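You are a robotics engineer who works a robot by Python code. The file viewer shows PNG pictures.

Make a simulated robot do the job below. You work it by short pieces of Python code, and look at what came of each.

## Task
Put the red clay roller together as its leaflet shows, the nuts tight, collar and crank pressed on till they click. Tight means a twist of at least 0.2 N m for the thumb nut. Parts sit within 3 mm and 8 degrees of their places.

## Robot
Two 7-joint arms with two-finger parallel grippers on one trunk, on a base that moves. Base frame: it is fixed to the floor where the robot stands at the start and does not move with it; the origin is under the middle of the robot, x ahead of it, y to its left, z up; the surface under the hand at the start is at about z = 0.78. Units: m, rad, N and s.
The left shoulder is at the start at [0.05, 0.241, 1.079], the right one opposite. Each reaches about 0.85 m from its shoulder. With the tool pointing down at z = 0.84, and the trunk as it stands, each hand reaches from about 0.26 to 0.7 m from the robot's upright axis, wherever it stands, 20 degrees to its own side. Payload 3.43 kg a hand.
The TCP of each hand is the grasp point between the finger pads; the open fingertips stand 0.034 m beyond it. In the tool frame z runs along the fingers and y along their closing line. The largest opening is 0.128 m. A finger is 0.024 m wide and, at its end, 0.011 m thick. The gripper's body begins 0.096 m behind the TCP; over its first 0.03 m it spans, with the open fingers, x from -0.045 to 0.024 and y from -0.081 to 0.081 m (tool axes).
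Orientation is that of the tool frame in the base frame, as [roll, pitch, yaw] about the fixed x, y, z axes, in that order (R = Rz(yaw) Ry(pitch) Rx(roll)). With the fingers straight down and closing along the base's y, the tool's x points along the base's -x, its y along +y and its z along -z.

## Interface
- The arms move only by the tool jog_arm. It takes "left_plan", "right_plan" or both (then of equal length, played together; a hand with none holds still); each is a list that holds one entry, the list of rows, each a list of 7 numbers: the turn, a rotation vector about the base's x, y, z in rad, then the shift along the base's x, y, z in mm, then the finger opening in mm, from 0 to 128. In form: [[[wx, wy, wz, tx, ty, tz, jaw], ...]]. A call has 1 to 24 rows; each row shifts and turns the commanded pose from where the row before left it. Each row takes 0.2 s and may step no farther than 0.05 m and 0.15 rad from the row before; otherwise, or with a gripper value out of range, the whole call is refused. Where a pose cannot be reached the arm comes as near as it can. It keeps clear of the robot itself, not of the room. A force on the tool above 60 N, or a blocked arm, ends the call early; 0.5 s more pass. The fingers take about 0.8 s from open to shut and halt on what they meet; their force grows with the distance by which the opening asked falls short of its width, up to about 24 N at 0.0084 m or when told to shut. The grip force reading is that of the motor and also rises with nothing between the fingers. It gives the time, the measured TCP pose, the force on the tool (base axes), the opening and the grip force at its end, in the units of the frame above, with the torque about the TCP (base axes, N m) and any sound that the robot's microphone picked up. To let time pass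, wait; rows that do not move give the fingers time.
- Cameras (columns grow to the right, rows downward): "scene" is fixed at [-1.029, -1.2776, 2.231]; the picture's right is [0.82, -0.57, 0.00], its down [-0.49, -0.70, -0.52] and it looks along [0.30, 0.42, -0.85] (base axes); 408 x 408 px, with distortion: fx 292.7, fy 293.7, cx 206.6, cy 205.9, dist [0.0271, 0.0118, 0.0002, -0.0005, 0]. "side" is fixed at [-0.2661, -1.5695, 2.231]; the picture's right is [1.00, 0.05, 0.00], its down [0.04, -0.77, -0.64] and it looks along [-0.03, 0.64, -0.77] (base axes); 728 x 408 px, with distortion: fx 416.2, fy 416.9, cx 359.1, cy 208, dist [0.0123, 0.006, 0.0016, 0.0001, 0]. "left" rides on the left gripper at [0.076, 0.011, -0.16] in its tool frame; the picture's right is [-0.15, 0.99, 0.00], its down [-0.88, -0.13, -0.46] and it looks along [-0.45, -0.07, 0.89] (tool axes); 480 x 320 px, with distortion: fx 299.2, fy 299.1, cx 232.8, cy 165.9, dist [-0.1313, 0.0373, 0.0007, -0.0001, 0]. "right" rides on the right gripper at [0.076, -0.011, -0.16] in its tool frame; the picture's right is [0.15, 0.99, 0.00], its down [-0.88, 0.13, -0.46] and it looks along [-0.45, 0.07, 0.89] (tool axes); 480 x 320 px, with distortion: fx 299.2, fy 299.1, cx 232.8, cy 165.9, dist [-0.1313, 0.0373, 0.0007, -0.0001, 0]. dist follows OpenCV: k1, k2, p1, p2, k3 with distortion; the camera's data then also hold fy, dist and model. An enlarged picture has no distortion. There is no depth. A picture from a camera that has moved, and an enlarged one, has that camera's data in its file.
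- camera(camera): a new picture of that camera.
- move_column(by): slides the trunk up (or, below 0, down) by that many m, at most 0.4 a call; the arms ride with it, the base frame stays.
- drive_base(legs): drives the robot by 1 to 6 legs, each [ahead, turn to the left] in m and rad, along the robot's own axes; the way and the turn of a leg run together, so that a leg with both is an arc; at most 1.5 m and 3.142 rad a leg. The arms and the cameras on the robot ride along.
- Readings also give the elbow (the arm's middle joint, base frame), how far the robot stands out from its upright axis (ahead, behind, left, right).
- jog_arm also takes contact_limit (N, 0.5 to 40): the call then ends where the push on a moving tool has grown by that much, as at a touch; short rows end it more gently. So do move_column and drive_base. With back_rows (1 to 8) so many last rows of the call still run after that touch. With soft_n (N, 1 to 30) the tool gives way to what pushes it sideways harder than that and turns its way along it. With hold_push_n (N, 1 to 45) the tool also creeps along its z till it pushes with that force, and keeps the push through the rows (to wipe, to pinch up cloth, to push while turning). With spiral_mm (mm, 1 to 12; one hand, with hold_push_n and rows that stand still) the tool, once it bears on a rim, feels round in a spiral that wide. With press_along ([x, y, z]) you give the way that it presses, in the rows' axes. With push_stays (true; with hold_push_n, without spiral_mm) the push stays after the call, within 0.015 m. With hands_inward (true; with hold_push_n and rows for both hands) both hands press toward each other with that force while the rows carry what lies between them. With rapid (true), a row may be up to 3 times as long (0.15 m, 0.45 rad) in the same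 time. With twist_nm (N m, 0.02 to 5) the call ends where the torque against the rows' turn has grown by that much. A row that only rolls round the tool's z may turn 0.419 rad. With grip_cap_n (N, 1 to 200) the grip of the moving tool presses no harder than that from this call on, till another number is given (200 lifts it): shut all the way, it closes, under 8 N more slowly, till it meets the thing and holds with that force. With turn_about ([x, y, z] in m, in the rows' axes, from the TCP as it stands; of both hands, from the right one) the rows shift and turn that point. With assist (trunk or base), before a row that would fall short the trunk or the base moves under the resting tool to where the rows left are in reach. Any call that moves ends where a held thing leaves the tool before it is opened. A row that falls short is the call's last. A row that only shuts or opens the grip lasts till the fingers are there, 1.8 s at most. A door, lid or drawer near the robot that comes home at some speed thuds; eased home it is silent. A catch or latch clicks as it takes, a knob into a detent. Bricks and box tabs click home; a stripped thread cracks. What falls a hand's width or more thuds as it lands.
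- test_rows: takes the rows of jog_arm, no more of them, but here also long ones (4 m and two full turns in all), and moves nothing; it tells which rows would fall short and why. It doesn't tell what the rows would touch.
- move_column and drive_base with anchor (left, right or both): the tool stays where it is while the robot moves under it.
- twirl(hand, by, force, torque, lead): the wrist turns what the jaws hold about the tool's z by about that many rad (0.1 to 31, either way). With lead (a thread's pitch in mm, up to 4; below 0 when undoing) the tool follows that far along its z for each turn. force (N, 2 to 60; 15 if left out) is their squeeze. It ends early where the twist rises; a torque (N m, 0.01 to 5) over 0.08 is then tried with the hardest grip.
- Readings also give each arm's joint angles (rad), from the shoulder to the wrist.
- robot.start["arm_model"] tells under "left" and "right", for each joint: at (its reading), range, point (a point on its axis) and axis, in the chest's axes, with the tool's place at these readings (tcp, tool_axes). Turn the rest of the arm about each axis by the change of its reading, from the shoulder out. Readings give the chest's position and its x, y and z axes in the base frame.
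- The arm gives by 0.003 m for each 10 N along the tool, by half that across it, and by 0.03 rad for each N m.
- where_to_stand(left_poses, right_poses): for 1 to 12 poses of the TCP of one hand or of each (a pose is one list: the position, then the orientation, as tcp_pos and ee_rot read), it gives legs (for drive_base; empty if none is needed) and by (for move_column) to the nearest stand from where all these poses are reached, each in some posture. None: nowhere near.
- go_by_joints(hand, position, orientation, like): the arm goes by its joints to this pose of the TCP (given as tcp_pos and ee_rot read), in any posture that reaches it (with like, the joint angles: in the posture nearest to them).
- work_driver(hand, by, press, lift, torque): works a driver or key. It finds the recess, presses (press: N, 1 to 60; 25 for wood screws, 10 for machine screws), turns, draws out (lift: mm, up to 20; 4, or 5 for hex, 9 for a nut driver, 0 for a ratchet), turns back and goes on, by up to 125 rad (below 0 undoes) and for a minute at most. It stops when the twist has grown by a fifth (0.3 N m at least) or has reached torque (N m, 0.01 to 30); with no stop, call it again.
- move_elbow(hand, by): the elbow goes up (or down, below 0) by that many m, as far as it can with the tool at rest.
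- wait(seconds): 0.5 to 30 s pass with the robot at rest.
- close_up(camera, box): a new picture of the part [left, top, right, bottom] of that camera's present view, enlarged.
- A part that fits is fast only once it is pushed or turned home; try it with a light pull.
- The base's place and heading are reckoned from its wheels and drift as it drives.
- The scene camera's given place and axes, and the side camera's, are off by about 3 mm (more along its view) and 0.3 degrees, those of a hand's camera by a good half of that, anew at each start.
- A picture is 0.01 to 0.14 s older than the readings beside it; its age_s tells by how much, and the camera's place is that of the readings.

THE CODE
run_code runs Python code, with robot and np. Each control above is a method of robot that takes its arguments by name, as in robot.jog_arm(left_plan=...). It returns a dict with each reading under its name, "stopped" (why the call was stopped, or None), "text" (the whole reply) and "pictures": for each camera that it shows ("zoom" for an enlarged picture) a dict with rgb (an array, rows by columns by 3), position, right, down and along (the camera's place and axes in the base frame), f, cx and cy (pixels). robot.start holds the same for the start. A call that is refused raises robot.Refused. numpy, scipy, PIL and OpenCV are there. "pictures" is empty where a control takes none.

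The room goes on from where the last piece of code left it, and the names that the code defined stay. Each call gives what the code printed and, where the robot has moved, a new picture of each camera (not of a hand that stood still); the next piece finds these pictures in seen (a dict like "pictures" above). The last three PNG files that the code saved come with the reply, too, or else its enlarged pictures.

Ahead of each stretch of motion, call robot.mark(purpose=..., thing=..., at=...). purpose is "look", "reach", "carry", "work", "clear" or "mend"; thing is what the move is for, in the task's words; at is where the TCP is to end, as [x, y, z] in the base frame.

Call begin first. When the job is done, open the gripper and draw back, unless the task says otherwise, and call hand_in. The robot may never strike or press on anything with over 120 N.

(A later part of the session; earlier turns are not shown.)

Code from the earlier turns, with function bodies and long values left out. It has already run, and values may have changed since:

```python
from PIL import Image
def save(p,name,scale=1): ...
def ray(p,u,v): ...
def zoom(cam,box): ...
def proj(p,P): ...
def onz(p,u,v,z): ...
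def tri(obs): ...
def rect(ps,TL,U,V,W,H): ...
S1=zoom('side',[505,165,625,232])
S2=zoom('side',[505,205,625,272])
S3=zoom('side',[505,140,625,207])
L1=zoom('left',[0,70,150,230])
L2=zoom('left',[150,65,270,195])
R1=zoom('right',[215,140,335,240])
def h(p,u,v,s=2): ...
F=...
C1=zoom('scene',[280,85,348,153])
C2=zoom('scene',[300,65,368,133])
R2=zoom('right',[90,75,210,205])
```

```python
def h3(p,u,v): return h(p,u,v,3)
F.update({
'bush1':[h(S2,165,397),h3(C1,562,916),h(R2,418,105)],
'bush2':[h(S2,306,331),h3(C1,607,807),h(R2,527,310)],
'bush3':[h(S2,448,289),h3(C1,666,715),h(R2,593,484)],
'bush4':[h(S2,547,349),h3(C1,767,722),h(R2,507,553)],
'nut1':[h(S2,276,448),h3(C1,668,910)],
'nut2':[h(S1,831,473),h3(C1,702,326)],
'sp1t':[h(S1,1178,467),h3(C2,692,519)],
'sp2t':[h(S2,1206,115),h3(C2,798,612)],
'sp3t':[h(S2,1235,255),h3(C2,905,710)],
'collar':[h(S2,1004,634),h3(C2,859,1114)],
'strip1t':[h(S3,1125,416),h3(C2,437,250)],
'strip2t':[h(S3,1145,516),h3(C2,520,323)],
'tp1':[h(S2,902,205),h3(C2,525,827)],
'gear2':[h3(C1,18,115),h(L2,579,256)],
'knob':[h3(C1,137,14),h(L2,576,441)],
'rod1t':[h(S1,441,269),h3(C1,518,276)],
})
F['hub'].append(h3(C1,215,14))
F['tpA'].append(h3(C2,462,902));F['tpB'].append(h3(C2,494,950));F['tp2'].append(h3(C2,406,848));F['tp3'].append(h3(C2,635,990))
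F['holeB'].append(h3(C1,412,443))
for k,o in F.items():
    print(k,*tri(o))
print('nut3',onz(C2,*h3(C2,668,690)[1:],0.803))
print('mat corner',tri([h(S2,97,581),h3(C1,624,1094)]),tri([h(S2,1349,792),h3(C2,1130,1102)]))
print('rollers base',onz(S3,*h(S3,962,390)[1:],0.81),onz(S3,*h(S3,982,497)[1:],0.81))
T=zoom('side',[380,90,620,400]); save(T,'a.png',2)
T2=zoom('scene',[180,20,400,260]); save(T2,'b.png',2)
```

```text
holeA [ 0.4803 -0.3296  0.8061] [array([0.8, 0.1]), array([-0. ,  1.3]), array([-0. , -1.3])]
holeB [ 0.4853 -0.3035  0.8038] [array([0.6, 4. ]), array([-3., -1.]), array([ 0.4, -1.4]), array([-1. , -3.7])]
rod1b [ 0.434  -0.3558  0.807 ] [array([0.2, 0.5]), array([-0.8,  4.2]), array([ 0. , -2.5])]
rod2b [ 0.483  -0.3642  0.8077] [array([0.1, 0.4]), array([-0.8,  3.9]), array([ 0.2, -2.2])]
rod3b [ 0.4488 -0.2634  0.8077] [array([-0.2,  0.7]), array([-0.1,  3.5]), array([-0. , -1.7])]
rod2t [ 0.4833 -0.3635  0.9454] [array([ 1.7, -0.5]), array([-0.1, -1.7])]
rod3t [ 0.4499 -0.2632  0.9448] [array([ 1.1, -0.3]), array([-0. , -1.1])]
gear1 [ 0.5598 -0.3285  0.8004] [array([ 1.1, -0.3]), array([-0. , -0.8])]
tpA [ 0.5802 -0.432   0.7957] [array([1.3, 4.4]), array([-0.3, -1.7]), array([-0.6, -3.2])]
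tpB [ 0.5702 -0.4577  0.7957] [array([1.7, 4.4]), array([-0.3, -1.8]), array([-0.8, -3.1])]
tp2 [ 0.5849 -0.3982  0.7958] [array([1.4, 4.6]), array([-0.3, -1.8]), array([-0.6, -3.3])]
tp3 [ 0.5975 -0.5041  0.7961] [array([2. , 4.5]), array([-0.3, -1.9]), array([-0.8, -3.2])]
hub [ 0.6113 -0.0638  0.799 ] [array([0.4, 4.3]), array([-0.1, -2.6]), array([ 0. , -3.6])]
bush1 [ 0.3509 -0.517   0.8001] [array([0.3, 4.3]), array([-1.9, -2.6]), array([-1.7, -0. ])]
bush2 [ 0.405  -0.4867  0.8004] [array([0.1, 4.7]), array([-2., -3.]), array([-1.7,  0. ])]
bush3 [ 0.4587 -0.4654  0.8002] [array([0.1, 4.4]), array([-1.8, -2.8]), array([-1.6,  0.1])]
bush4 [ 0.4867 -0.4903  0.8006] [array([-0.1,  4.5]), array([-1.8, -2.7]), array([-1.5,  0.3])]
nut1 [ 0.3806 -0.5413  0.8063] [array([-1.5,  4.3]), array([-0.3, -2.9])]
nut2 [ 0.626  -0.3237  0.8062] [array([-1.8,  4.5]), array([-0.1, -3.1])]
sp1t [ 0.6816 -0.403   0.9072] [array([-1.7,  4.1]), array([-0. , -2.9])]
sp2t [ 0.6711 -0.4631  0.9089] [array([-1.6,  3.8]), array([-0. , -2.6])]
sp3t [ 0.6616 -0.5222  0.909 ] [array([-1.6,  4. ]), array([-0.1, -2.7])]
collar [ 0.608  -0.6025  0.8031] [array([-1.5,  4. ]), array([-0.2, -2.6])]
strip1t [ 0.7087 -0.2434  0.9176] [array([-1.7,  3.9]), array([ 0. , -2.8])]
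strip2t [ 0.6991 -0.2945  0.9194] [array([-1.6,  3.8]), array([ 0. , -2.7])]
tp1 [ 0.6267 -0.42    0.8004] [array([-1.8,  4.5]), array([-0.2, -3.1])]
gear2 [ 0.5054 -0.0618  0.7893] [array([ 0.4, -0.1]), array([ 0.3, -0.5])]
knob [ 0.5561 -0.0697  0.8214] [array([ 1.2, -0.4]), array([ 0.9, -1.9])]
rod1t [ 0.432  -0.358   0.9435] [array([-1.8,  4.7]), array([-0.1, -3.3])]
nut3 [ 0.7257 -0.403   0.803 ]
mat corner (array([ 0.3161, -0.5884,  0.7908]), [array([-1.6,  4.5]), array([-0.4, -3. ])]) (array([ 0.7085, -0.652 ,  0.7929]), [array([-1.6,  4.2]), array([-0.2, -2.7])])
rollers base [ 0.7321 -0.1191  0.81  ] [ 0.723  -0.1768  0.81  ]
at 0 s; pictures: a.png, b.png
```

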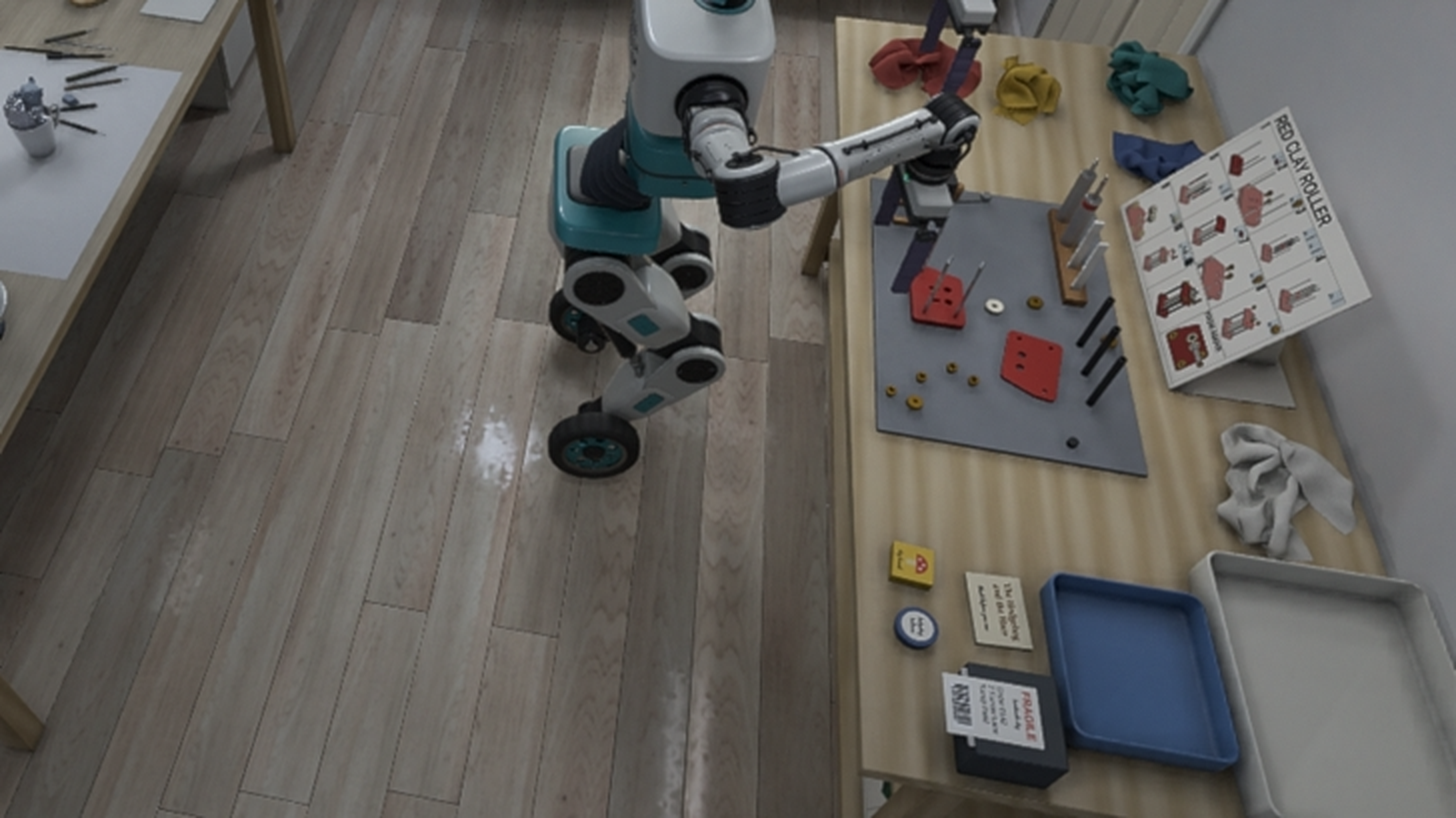

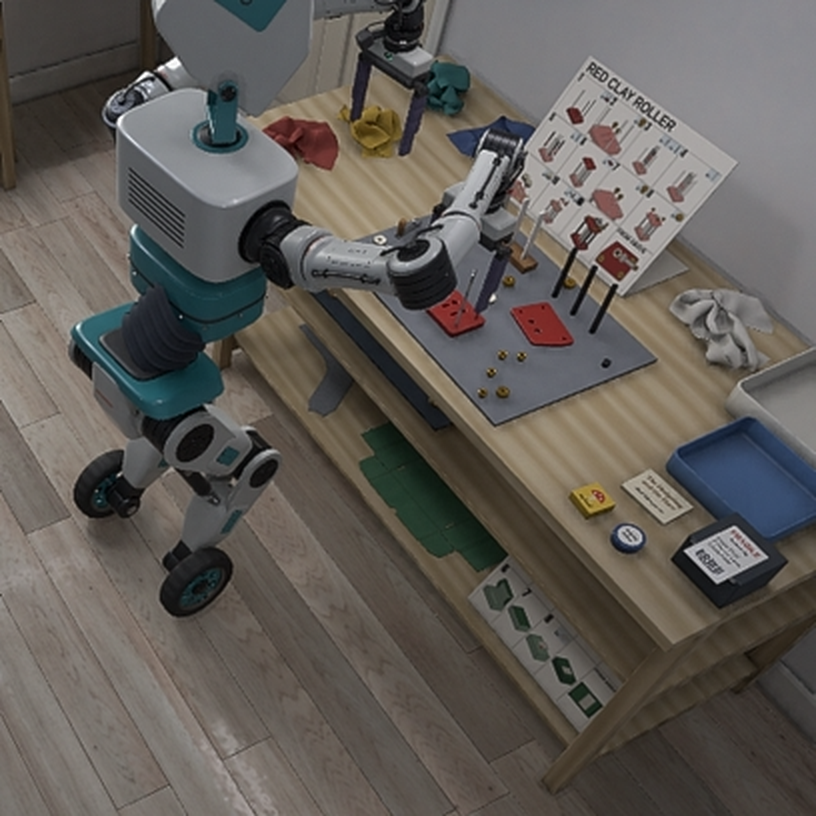

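```python
from scipy.spatial.transform import Rotation as Rot
from scipy.optimize import least_squares
AM=robot.start['arm_model']
def fk(hand,q,allpts=False):
    m=AM[hand];R=np.eye(3);t=np.zeros(3);pts=[];axs=[]
    for i in range(7):
        a=np.array(m['axis'][i]);a=a/np.linalg.norm(a);p=np.array(m['point'][i])
        pts.append(R@p+t);axs.append(R@a)
        Ri=Rot.from_rotvec(a*(q[i]-m['at'][i])).as_matrix()
        t=R@(p-Ri@p)+t;R=R@Ri
    P=R@np.array(m['tcp'])+t;RR=R@np.array(m['tool_axes']).T
    return (P,RR,np.array(pts),np.array(axs)) if allpts else (P,RR)
def Rdown(yaw,tilt=0):
    # yaw 0: camera toward robot (tool x = -X); tilt about tool y
    return Rot.from_euler('z',yaw,degrees=True).as_matrix()@np.diag([-1.,1,-1])@Rot.from_euler('y',tilt,degrees=True).as_matrix()
for hand in ('left','right'):
    P,R,pts,axs=fk(hand,AM[hand]['at'],True)
    print(hand,np.linalg.norm(pts[3]-pts[1]),np.linalg.norm(pts[5]-pts[3]),pts[5]-P)
    q=np.array(AM[hand]['at']);q[3]=0.035;P,R,pts,axs=fk(hand,q,True);print('max',np.linalg.norm(pts[5]-pts[1]))
    for q4 in (0.2,0.4,0.6): 
        q[3]=q4;P,R,pts,axs=fk(hand,q,True);print(q4,np.linalg.norm(pts[5]-pts[1]))
for u,v in [(838,20),(845,300),(862,772)]: print('edge',onz(T,*h(T,u,v)[1:],0.787))
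print('knee',tri([h(T,700,368),h(T2,262,470)]),'wheel',tri([h(T,594,452),h(T2,203,590)]))
print('leg foot',onz(T2,*h(T2,548,788)[1:],0),onz(T,*h(T,812,274)[1:],0))
def pose(P,yaw,tilt=0): return list(map(float,P))+list(map(float,Rot.from_matrix(Rdown(yaw,tilt)).as_euler('xyz')))
print(robot.where_to_stand(right_poses=[pose([0.351,-0.517,0.83],0),pose([0.726,-0.403,0.83],0),pose([0.66,-0.52,0.92],0),pose([0.608,-0.60,0.83],0),pose([0.48,-0.33,1.10],0),pose([0.70,-0.29,0.93],0)],left_poses=[pose([0.505,-0.06,0.83],0),pose([0.732,-0.12,0.93],0),pose([0.48,-0.3,1.08],0)]))
```

```text
left 0.31060066001217707 0.3007043398423109 [0.    0.    0.236]
max 0.6106026010230676
0.2 0.6109402453015664
0.4 0.6057812455132932
0.6 0.5945711291596654
right 0.3106628558421493 0.30069767208942605 [0.    0.    0.236]
max 0.6106599300212522
0.2 0.6109943928651973
0.4 0.6058310655798274
0.6 0.5946161468615274
edge [0.4311 0.4892 0.787 ]
edge [ 0.3138 -0.3165  0.787 ]
edge [ 0.2056 -1.1045  0.787 ]
knee (array([ 0.1408, -0.1744,  0.3831]), [array([-0.3,  1. ]), array([-0.2, -0.9])]) wheel (array([-0.0611, -0.2339,  0.1263]), [array([-0.8,  2.2]), array([-0.4, -2. ])])
leg foot [ 0.3173 -1.0982  0.    ] [0.556 0.455 0.   ]
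{'stopped': None, 'text': 'legs: [[0.0, -0.785], [0.2121, 0.0], [0.0, 0.785]]\nby: 0.1', 'legs': [[0.0, -0.785], [0.2121, 0.0], [0.0, 0.785]], 'by': 0.1, 'pictures': {}}
at 0 s; pictures: scene, side
```

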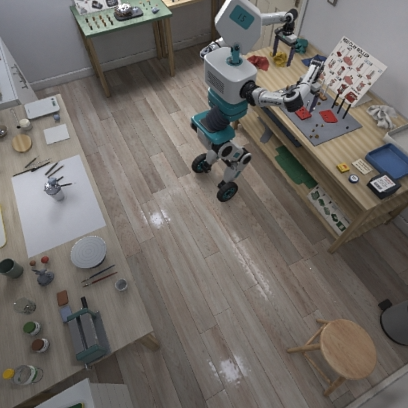

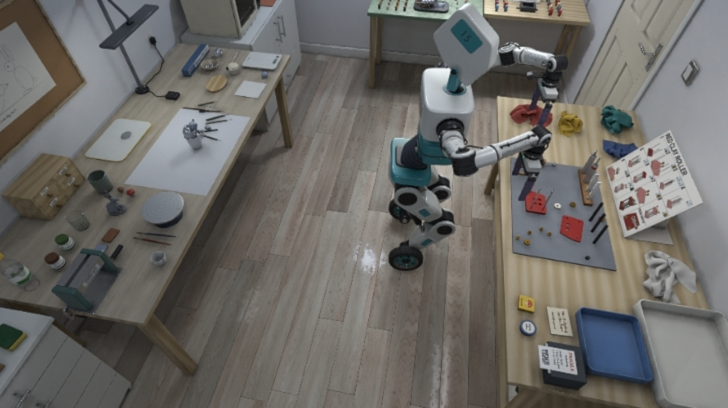

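```python
def ik_all(hand,P,R,chest,head,n=40,seed=0):
    Rc=Rot.from_euler('z',head,degrees=True).as_matrix()
    Pl=Rc.T@(np.array(P)-chest);Rl=Rc.T@R
    rg=np.array(AM[hand]['range']);rs=np.random.RandomState(seed);out=[]
    def f(q):
        p,r=fk(hand,q);return np.r_[p-Pl,0.3*Rot.from_matrix(r@Rl.T).as_rotvec()]
    for i in range(n):
        q0=rg[:,0]+(rg[:,1]-rg[:,0])*rs.uniform(.1,.9,7)
        s=least_squares(f,q0,bounds=(rg[:,0],rg[:,1]),max_nfev=40)
        if s.cost<1e-8: out.append(s.x)
    return out
RP={'bush1':([0.351,-0.517,0.83],81),'bush2':([0.405,-0.487,0.83],-99),'nut1':([0.381,-0.541,0.83],0),'nut3':([0.726,-0.403,0.827],0),'sp3':([0.662,-0.522,0.92],81),'sp1':([0.682,-0.403,0.96],81),
'collar':([0.608,-0.6025,0.83],81),'hA':([0.48,-0.33,0.84],81),'hB':([0.485,-0.303,0.84],-99),'rod1hi':([0.434,-0.356,1.09],81),'rod3hi':([0.449,-0.263,1.09],-9),'strip':([0.709,-0.243,0.97],-9),'tp':([0.6,-0.45,0.83],69),'tp2':([0.46,-0.31,1.03],-99),'rolA':([0.723,-0.177,0.97],81)}
LP={'rolB':([0.732,-0.119,0.97],-99),'rolA':([0.723,-0.177,0.97],-99),'hA':([0.48,-0.33,0.98],-99),'gear2':([0.505,-0.062,0.825],-99),'crank':([0.611,-0.064,0.83],0),'top':([0.48,-0.33,1.03],-99)}
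def check(st,by):
    Rc=Rot.from_euler('z',st[2],degrees=True).as_matrix()
    for hand,D in (('right',RP),('left',LP)):
        for k,(P,yaw) in D.items():
            Pl=Rc.T@(np.array(P)-[st[0],st[1],by])
            r=robot.where_to_stand(**{hand+'_poses':[pose(Pl,yaw-st[2])]})
            d=np.linalg.norm(Pl+[0,0,0.236]-np.array([0.05,0.241 if hand=='left' else -0.241,1.079]))
            print(hand,k,round(d,3),r['legs'],r['by'])
check((0.15,-0.14,-9),0.1)
```

```text
right bush1 0.257 [] 0.0
right bush2 0.287 [] 0.0
right nut1 0.291 [] 0.0
right nut3 0.576 [[0.075, 0.0]] -0.1
right sp3 0.519 [[0.075, 0.0]] 0.0
right sp1 0.521 [[0.075, 0.0]] 0.0
right collar 0.509 [[0.075, 0.0]] 0.0
right hA 0.339 [] 0.0
right hB 0.349 [] 0.0
right rod1hi 0.311 [] 0.0
right rod3hi 0.345 [] 0.0
right strip 0.566 [[0.0, 0.785], [0.1061, 0.0], [0.0, -0.785]] 0.1
right tp 0.457 [] 0.0
right tp2 0.32 [] 0.0
right rolA 0.6 [[0.15, 0.0]] 0.1
left rolB 0.538 [[0.075, 0.0]] 0.0
left rolA 0.555 [[0.075, 0.0]] 0.0
left hA 0.487 [] 0.0
left gear2 0.33 [] 0.0
left crank 0.42 [] 0.0
left top 0.493 [] 0.0
at 0 s; pictures: scene, side
```

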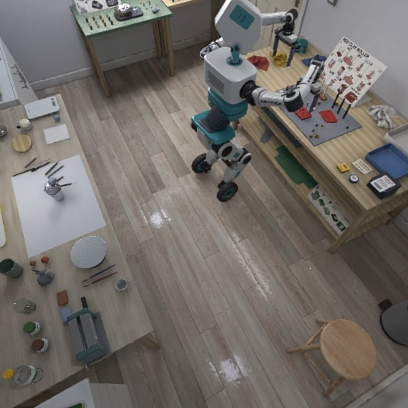

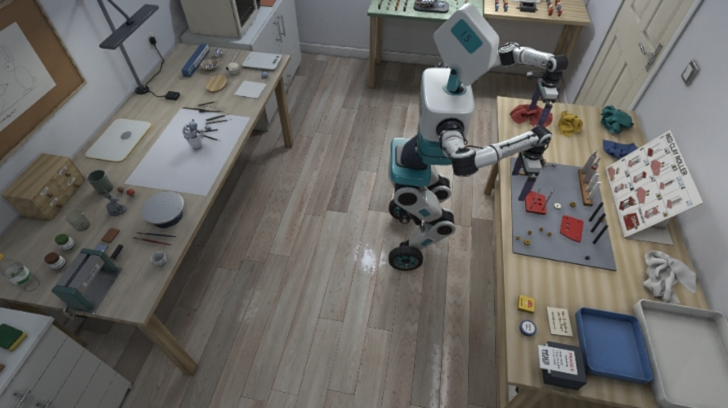

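```python
ST=dict(robot.start)
def upd(r):
    global ST
    for k,v in r.items():
        if k not in('pictures',): ST[k]=v
    return r
def cur(hand):
    return np.array(ST[hand+'_tcp_pos'],float),Rot.from_euler('xyz',ST[hand+'_ee_rot']).as_matrix()
print(repr(ST['right_tcp_pos']),repr(ST['right_ee_rot']))
def yawof(R): return np.degrees(np.arctan2(-R[1,0],-R[0,0]))
def trow(hand,P,yaw):
    p,R=cur(hand); dy=np.radians(yaw-yawof(R))
    n=4
    rows=[[0,0,dy/n,*((np.array(P)-p)*1000/n),60]]*n
    return robot.test_rows(**{hand+'_plan':[[list(map(float,r)) for r in rows]]})
def check2(st,by,keys=None):
    Rc=Rot.from_euler('z',st[2],degrees=True).as_matrix()
    for hand,D in (('right',RP),('left',LP)):
        for k,(P,yaw) in D.items():
            Pl=Rc.T@(np.array(P)-[st[0],st[1],by])
            r=trow(hand,Pl,yaw-st[2])
            print(hand,k,r['text'][:400].replace('\n',' | '))
check2((0.15,-0.14,-9),0.1)
```

```text
[0.3192, -0.3956, 1.0152] [-3.142, -0.001, -3.141]
right bush1 every row is in reach
right bush2 every row is in reach
right nut1 every row is in reach
right nut3 right hand would fall short: row 3, 4 (row 3: joint 1, 2 at its end (1 is at the shoulder); short by 0.026 m and 0.0 rad; another posture of the arm reaches the last pose; with assist the robot looks for a place from which the rows are in reach)
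right sp3 right hand would fall short: row 4 (row 4: joint 1, 2 at its end (1 is at the shoulder); short by 0.006 m and 0.035 rad; another posture of the arm reaches the last pose; with assist the robot looks for a place from which the rows are in reach)
right sp1 right hand would fall short: row 4 (row 4: joint 1, 2 at its end (1 is at the shoulder); short by 0.055 m and 0.227 rad; another posture of the arm reaches the last pose; with assist the robot looks for a place from which the rows are in reach)
right collar every row is in reach
right hA right hand would fall short: row 4 (row 4: joint 1, 2 at its end (1 is at the shoulder); short by 0.033 m and 0.122 rad; another posture of the arm reaches the last pose; with assist the robot looks for a place from which the rows are in reach)
right hB right hand would fall short: row 4 (row 4: joint 1, 2 at its end (1 is at the shoulder); short by 0.055 m and 0.227 rad; another posture of the arm reaches the last pose; with assist the robot looks for a place from which the rows are in reach)
right rod1hi every row is in reach
right rod3hi right hand would fall short: row 4 (row 4: joint 2 at its end (1 is at the shoulder); short by 0.021 m and 0.0 rad; another posture of the arm reaches the last pose; with assist the robot looks for a place from which the rows are in reach)
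right strip right hand would fall short: row 3, 4 (row 3: joint 2 at its end (1 is at the shoulder); short by 0.061 m and 0.0 rad; the last pose is in reach with the trunk moved by 0.05 m; with assist the robot looks for a place from which the rows are in reach)
right tp right hand would fall short: row 4 (row 4: joint 1, 2 at its end (1 is at the shoulder); short by 0.026 m and 0.087 rad; another posture of the arm reaches the last pose; with assist the robot looks for a place from which the rows are in reach)
right tp2 every row is in reach
right rolA right hand would fall short: row 3, 4 (row 3: the arm would meet the other arm; short by 0.126 m and 0.367 rad; the last pose is in reach with the trunk moved by 0.1 m; with assist the robot looks for a place from which the rows are in reach)
left rolB left hand would fall short: row 3, 4 (row 3: joint 7 at its end (1 is at the shoulder); short by 0.05 m and 0.244 rad; another posture of the arm reaches the last pose; with assist the robot looks for a place from which the rows are in reach)
left rolA left hand would fall short: row 3, 4 (row 3: joint 7 at its end (1 is at the shoulder); short by 0.043 m and 0.244 rad; another posture of the arm reaches the last pose; with assist the robot looks for a place from which the rows are in reach)
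left hA left hand would fall short: row 4 (row 4: joint 7 at its end (1 is at the shoulder); short by 0.013 m and 0.087 rad; another posture of the arm reaches the last pose; with assist the robot looks for a place from which the rows are in reach)
left gear2 left hand would fall short: row 4 (row 4: joint 7 at its end (1 is at the shoulder); short by 0.039 m and 0.14 rad; another posture of the arm reaches the last pose; with assist the robot looks for a place from which the rows are in reach)
left crank every row is in reach
left top left hand would fall short: row 4 (row 4: joint 7 at its end (1 is at the shoulder); short by 0.011 m and 0.105 rad; another posture of the arm reaches the last pose; with assist the robot looks for a place from which the rows are in reach)
at 0 s; pictures: scene, side
```

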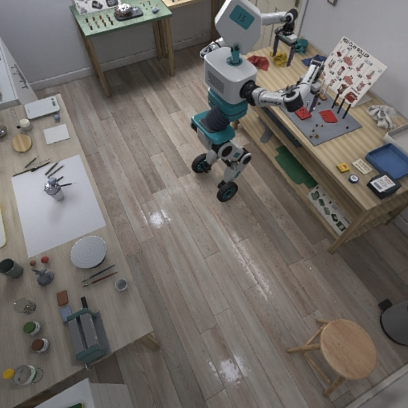

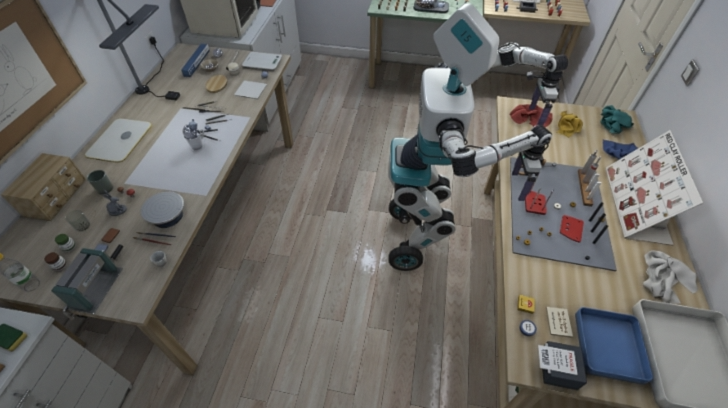

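```python
def show(r,hands=('left','right')):
    upd(r)
    print('t',r.get('t'),'stopped',r['stopped'])
    for hd in hands:
        p,R=cur(hd)
        print(hd,p,'yaw %.2f'%yawof(R),'z',R[:,2],'F',ST[hd+'_force'],'T',ST[hd+'_ft_torque'],'w',ST[hd+'_grip_width'],'g',ST[hd+'_grip_force'],'q',ST[hd+'_joint angles'])
    known=('t:','left_','right_','trunk travel','robot x','stands out','chest ')
    for l in r['text'].split('\n'):
        if not l.startswith(known): print('  >',l)
robot.mark(purpose='reach',thing='bushes and the other parts on the mat',at=[0.41,-0.58,1.095])
r=robot.move_column(by=0.08); show(r)
r=robot.drive_base(legs=[[0.0,-0.9],[0.12,0.0],[0.10,0.743]]); show(r); print(r['text'])
```

```text
t 1.5 stopped None
left [ 0.4376 -0.0468  1.1669] yaw -0.03 z [ 0.001  -0.0016 -1.    ] F [0.5, -0.5, 0.7] T [0.0, 0.03, 0.01] w 0.1282 g 0.0 q [2.0, -0.04, -1.347, 1.091, -1.262, 1.936, -1.904]
right [ 0.3194 -0.3958  1.0934] yaw -0.09 z [-0.001   0.0004 -1.    ] F [0.5, 0.7, 0.5] T [0.02, 0.0, 0.0] w 0.1282 g 0.0 q [0.171, 2.037, 0.136, 2.035, 2.126, -1.63, 0.473]
t 7.3 stopped None
left [ 0.5855 -0.267   1.1671] yaw -10.00 z [ 0.0001  0.0006 -1.    ] F [-0.1, -0.6, -0.9] T [-0.02, -0.01, 0.0] w 0.1282 g 0.1 q [2.002, -0.042, -1.347, 1.089, -1.262, 1.936, -1.904]
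right [ 0.408  -0.5882  1.0945] yaw -10.00 z [ 0.0001  0.0006 -1.    ] F [0.8, 0.3, -1.1] T [-0.03, 0.01, 0.0] w 0.1282 g 0.1 q [0.173, 2.039, 0.136, 2.035, 2.126, -1.634, 0.473]
t: 7.3
left_tcp_pos: [0.5855, -0.267, 1.1671]
left_ee_rot: [3.141, 0.0, 2.967]
left_force: [-0.1, -0.6, -0.9]
left_ft_torque: [-0.02, -0.01, 0.0]
left_grip_width: 0.1282
left_grip_force: 0.1
left_joint angles: [2.002, -0.042, -1.347, 1.089, -1.262, 1.936, -1.904]
left_elbow: [0.5238, 0.0075, 1.2895]
right_tcp_pos: [0.408, -0.5882, 1.0945]
right_ee_rot: [3.141, 0.0, 2.967]
right_force: [0.8, 0.3, -1.1]
right_ft_torque: [-0.03, 0.01, 0.0]
right_grip_width: 0.1282
right_grip_force: 0.1
right_joint angles: [0.173, 2.039, 0.136, 2.035, 2.126, -1.634, 0.473]
right_elbow: [0.116, -0.66, 1.3012]
trunk travel left (down, up): [-0.329, 0.072]
robot x, y, heading: [0.165, -0.1458, -0.179]
stands out: [0.483, 0.28, 0.294, 0.589]
chest position: [0.1629, -0.1433, 1.1577]
chest axes: [[0.9849, -0.1732, -0.0002], [0.1732, 0.9849, -0.0001], [0.0002, 0.0001, 1.0]]
at 7 s; pictures: scene, right, left, side
```

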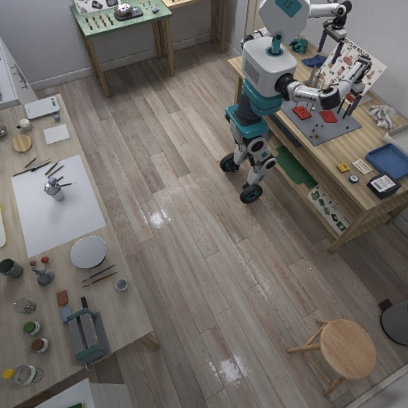

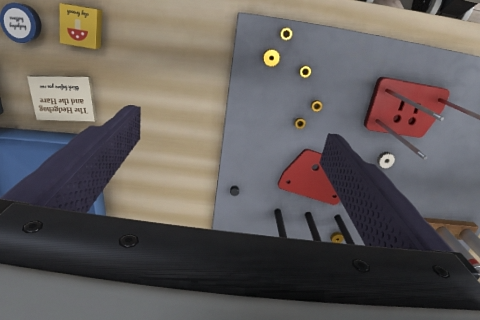

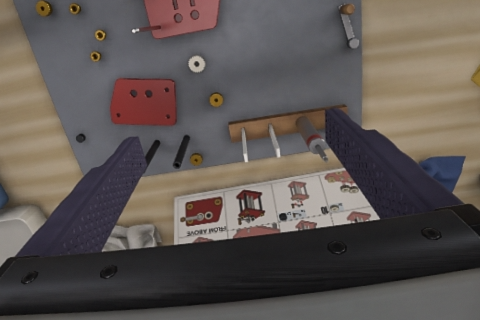

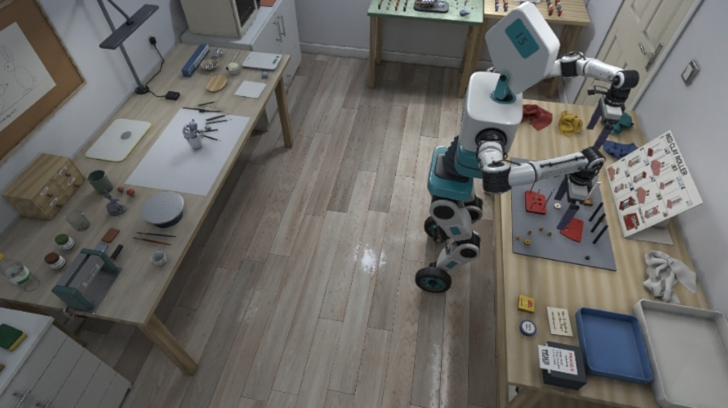

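```python
_zoom=zoom
def zoom(cam,box):
    p=_zoom(cam,box)
    if cam in('left','right'): p['tcp'],p['R']=cur(cam)
    p['cam']=cam;p['t']=ST['t']
    return p
a=zoom('left',[170,165,290,245]); Image.fromarray(np.asarray(a['rgb'])[::-1,::-1]).resize((1440,960),Image.LANCZOS).save('a.png')
b=zoom('left',[270,160,390,240]); Image.fromarray(np.asarray(b['rgb'])[::-1,::-1]).resize((1440,960),Image.LANCZOS).save('b.png')
L3=zoom('left',[225,95,345,175]); save(L3,'c.png',2)
print({k:v for k,v in L3.items() if k!='rgb'})
```

```text
{'position': array([ 0.5126, -0.2428,  1.3268]), 'right': array([0.3178, 0.9482, 0.0008]), 'down': array([ 0.8443, -0.2834,  0.4547]), 'along': array([ 0.4315, -0.1438, -0.8907]), 'f': 1166.2, 'cx': 30.7, 'cy': 283.9, 'age_s': 0.036, 'tcp': array([ 0.5855, -0.267 ,  1.1671]), 'R': array([[-0.9848,  0.1737,  0.0001],
       [ 0.1737,  0.9848,  0.0006],
       [ 0.    ,  0.0006, -1.    ]]), 'cam': 'left', 't': 7.3}
at 7 s; pictures: a.png, b.png, c.png
```

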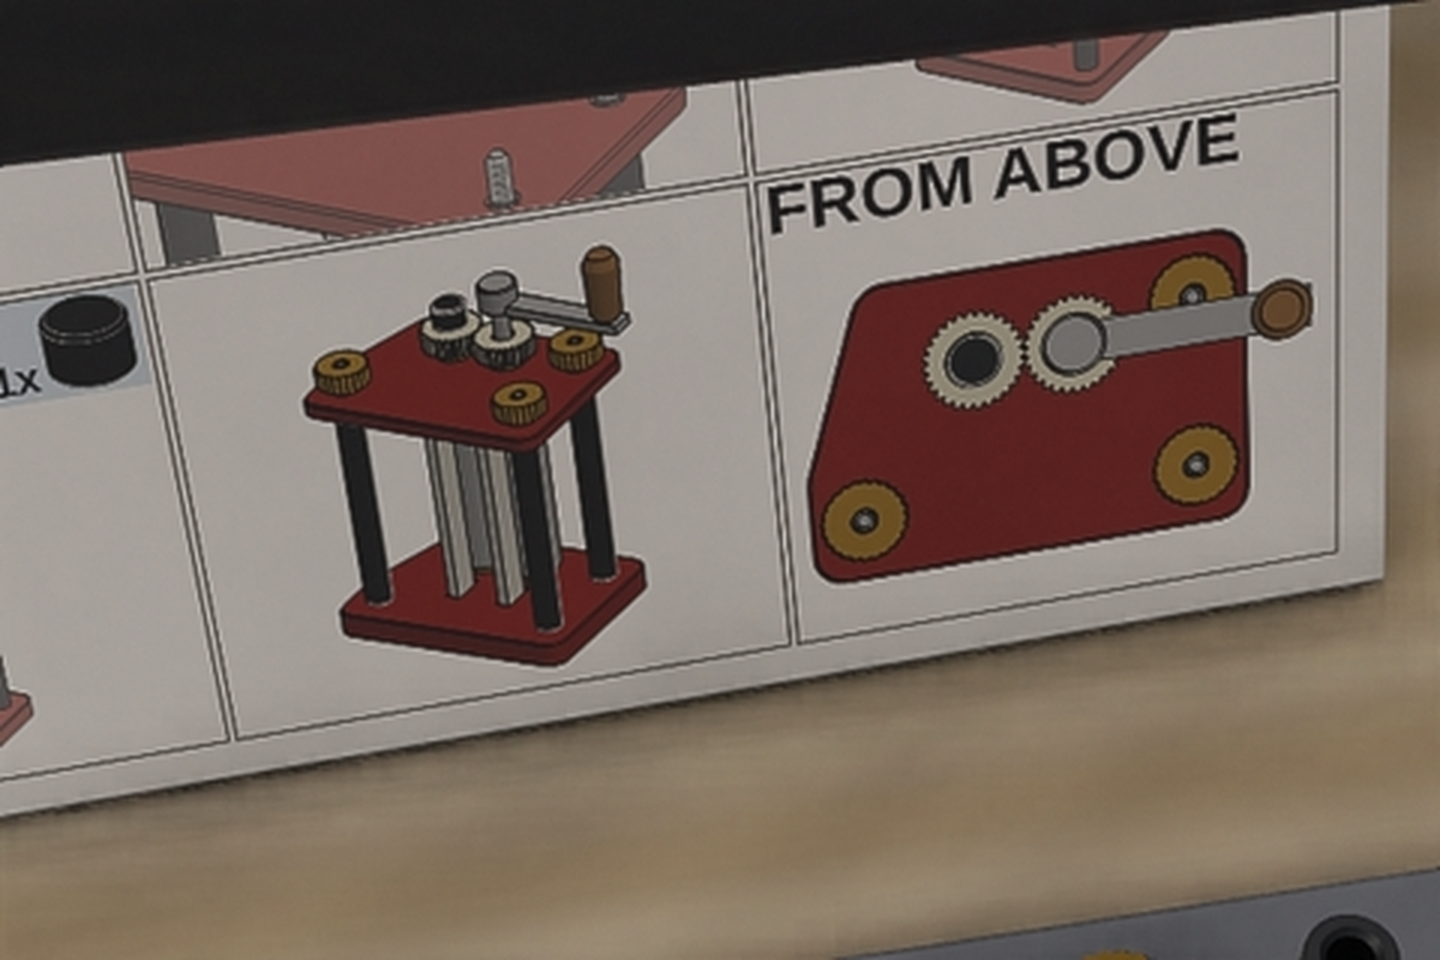

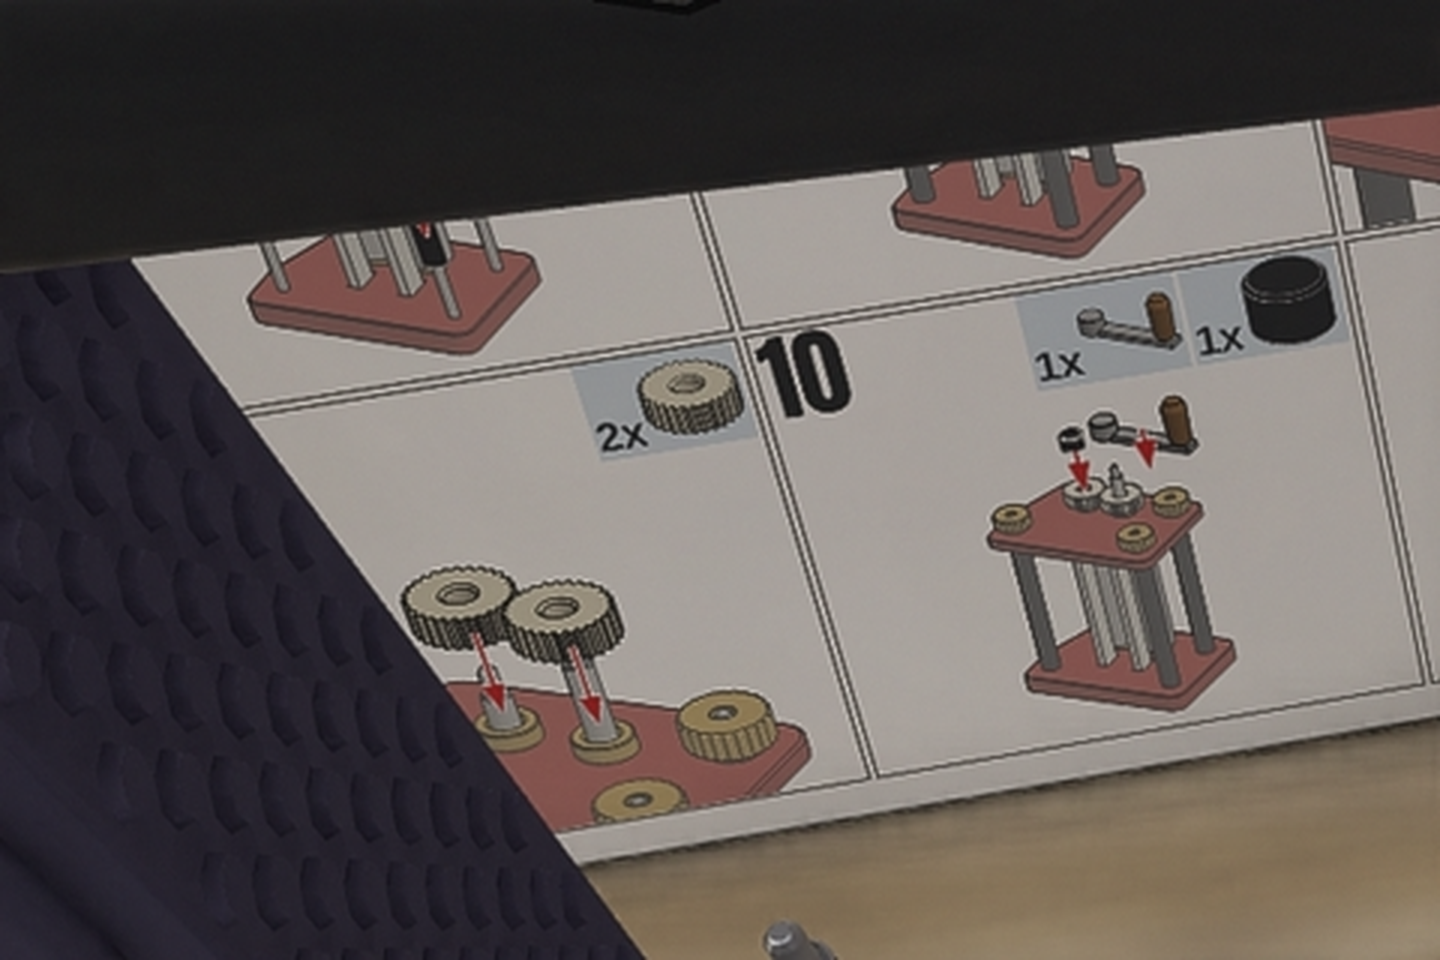

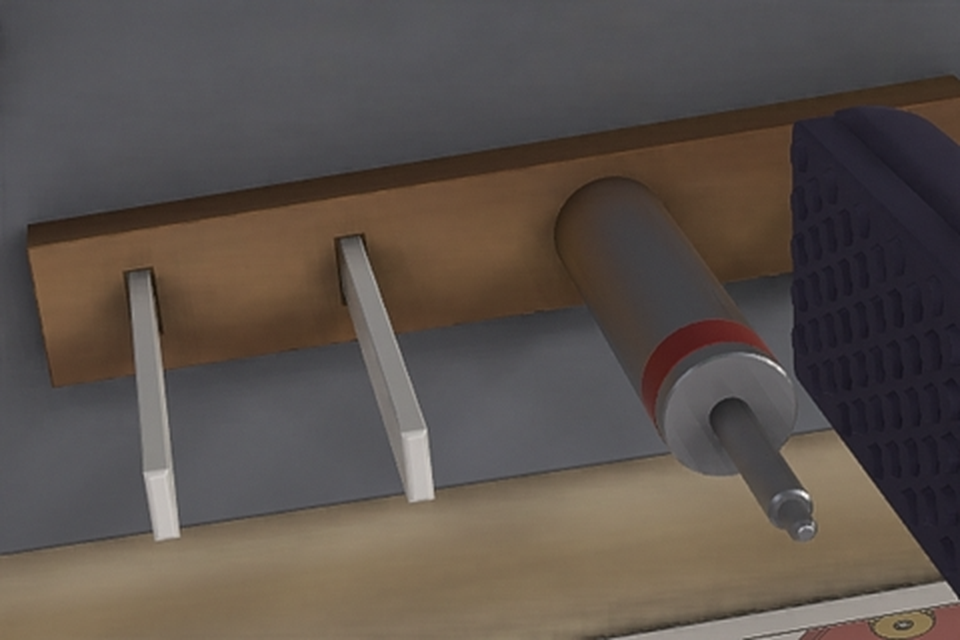

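```python
R3=zoom('right',[230,20,380,135]); save(R3,'a.png',3)
R4=zoom('right',[350,65,480,175]); save(R4,'b.png',3)
L4=zoom('left',[25,0,245,130]); save(L4,'c.png',3)
```

```text
at 7 s; pictures: a.png, b.png, c.png
```

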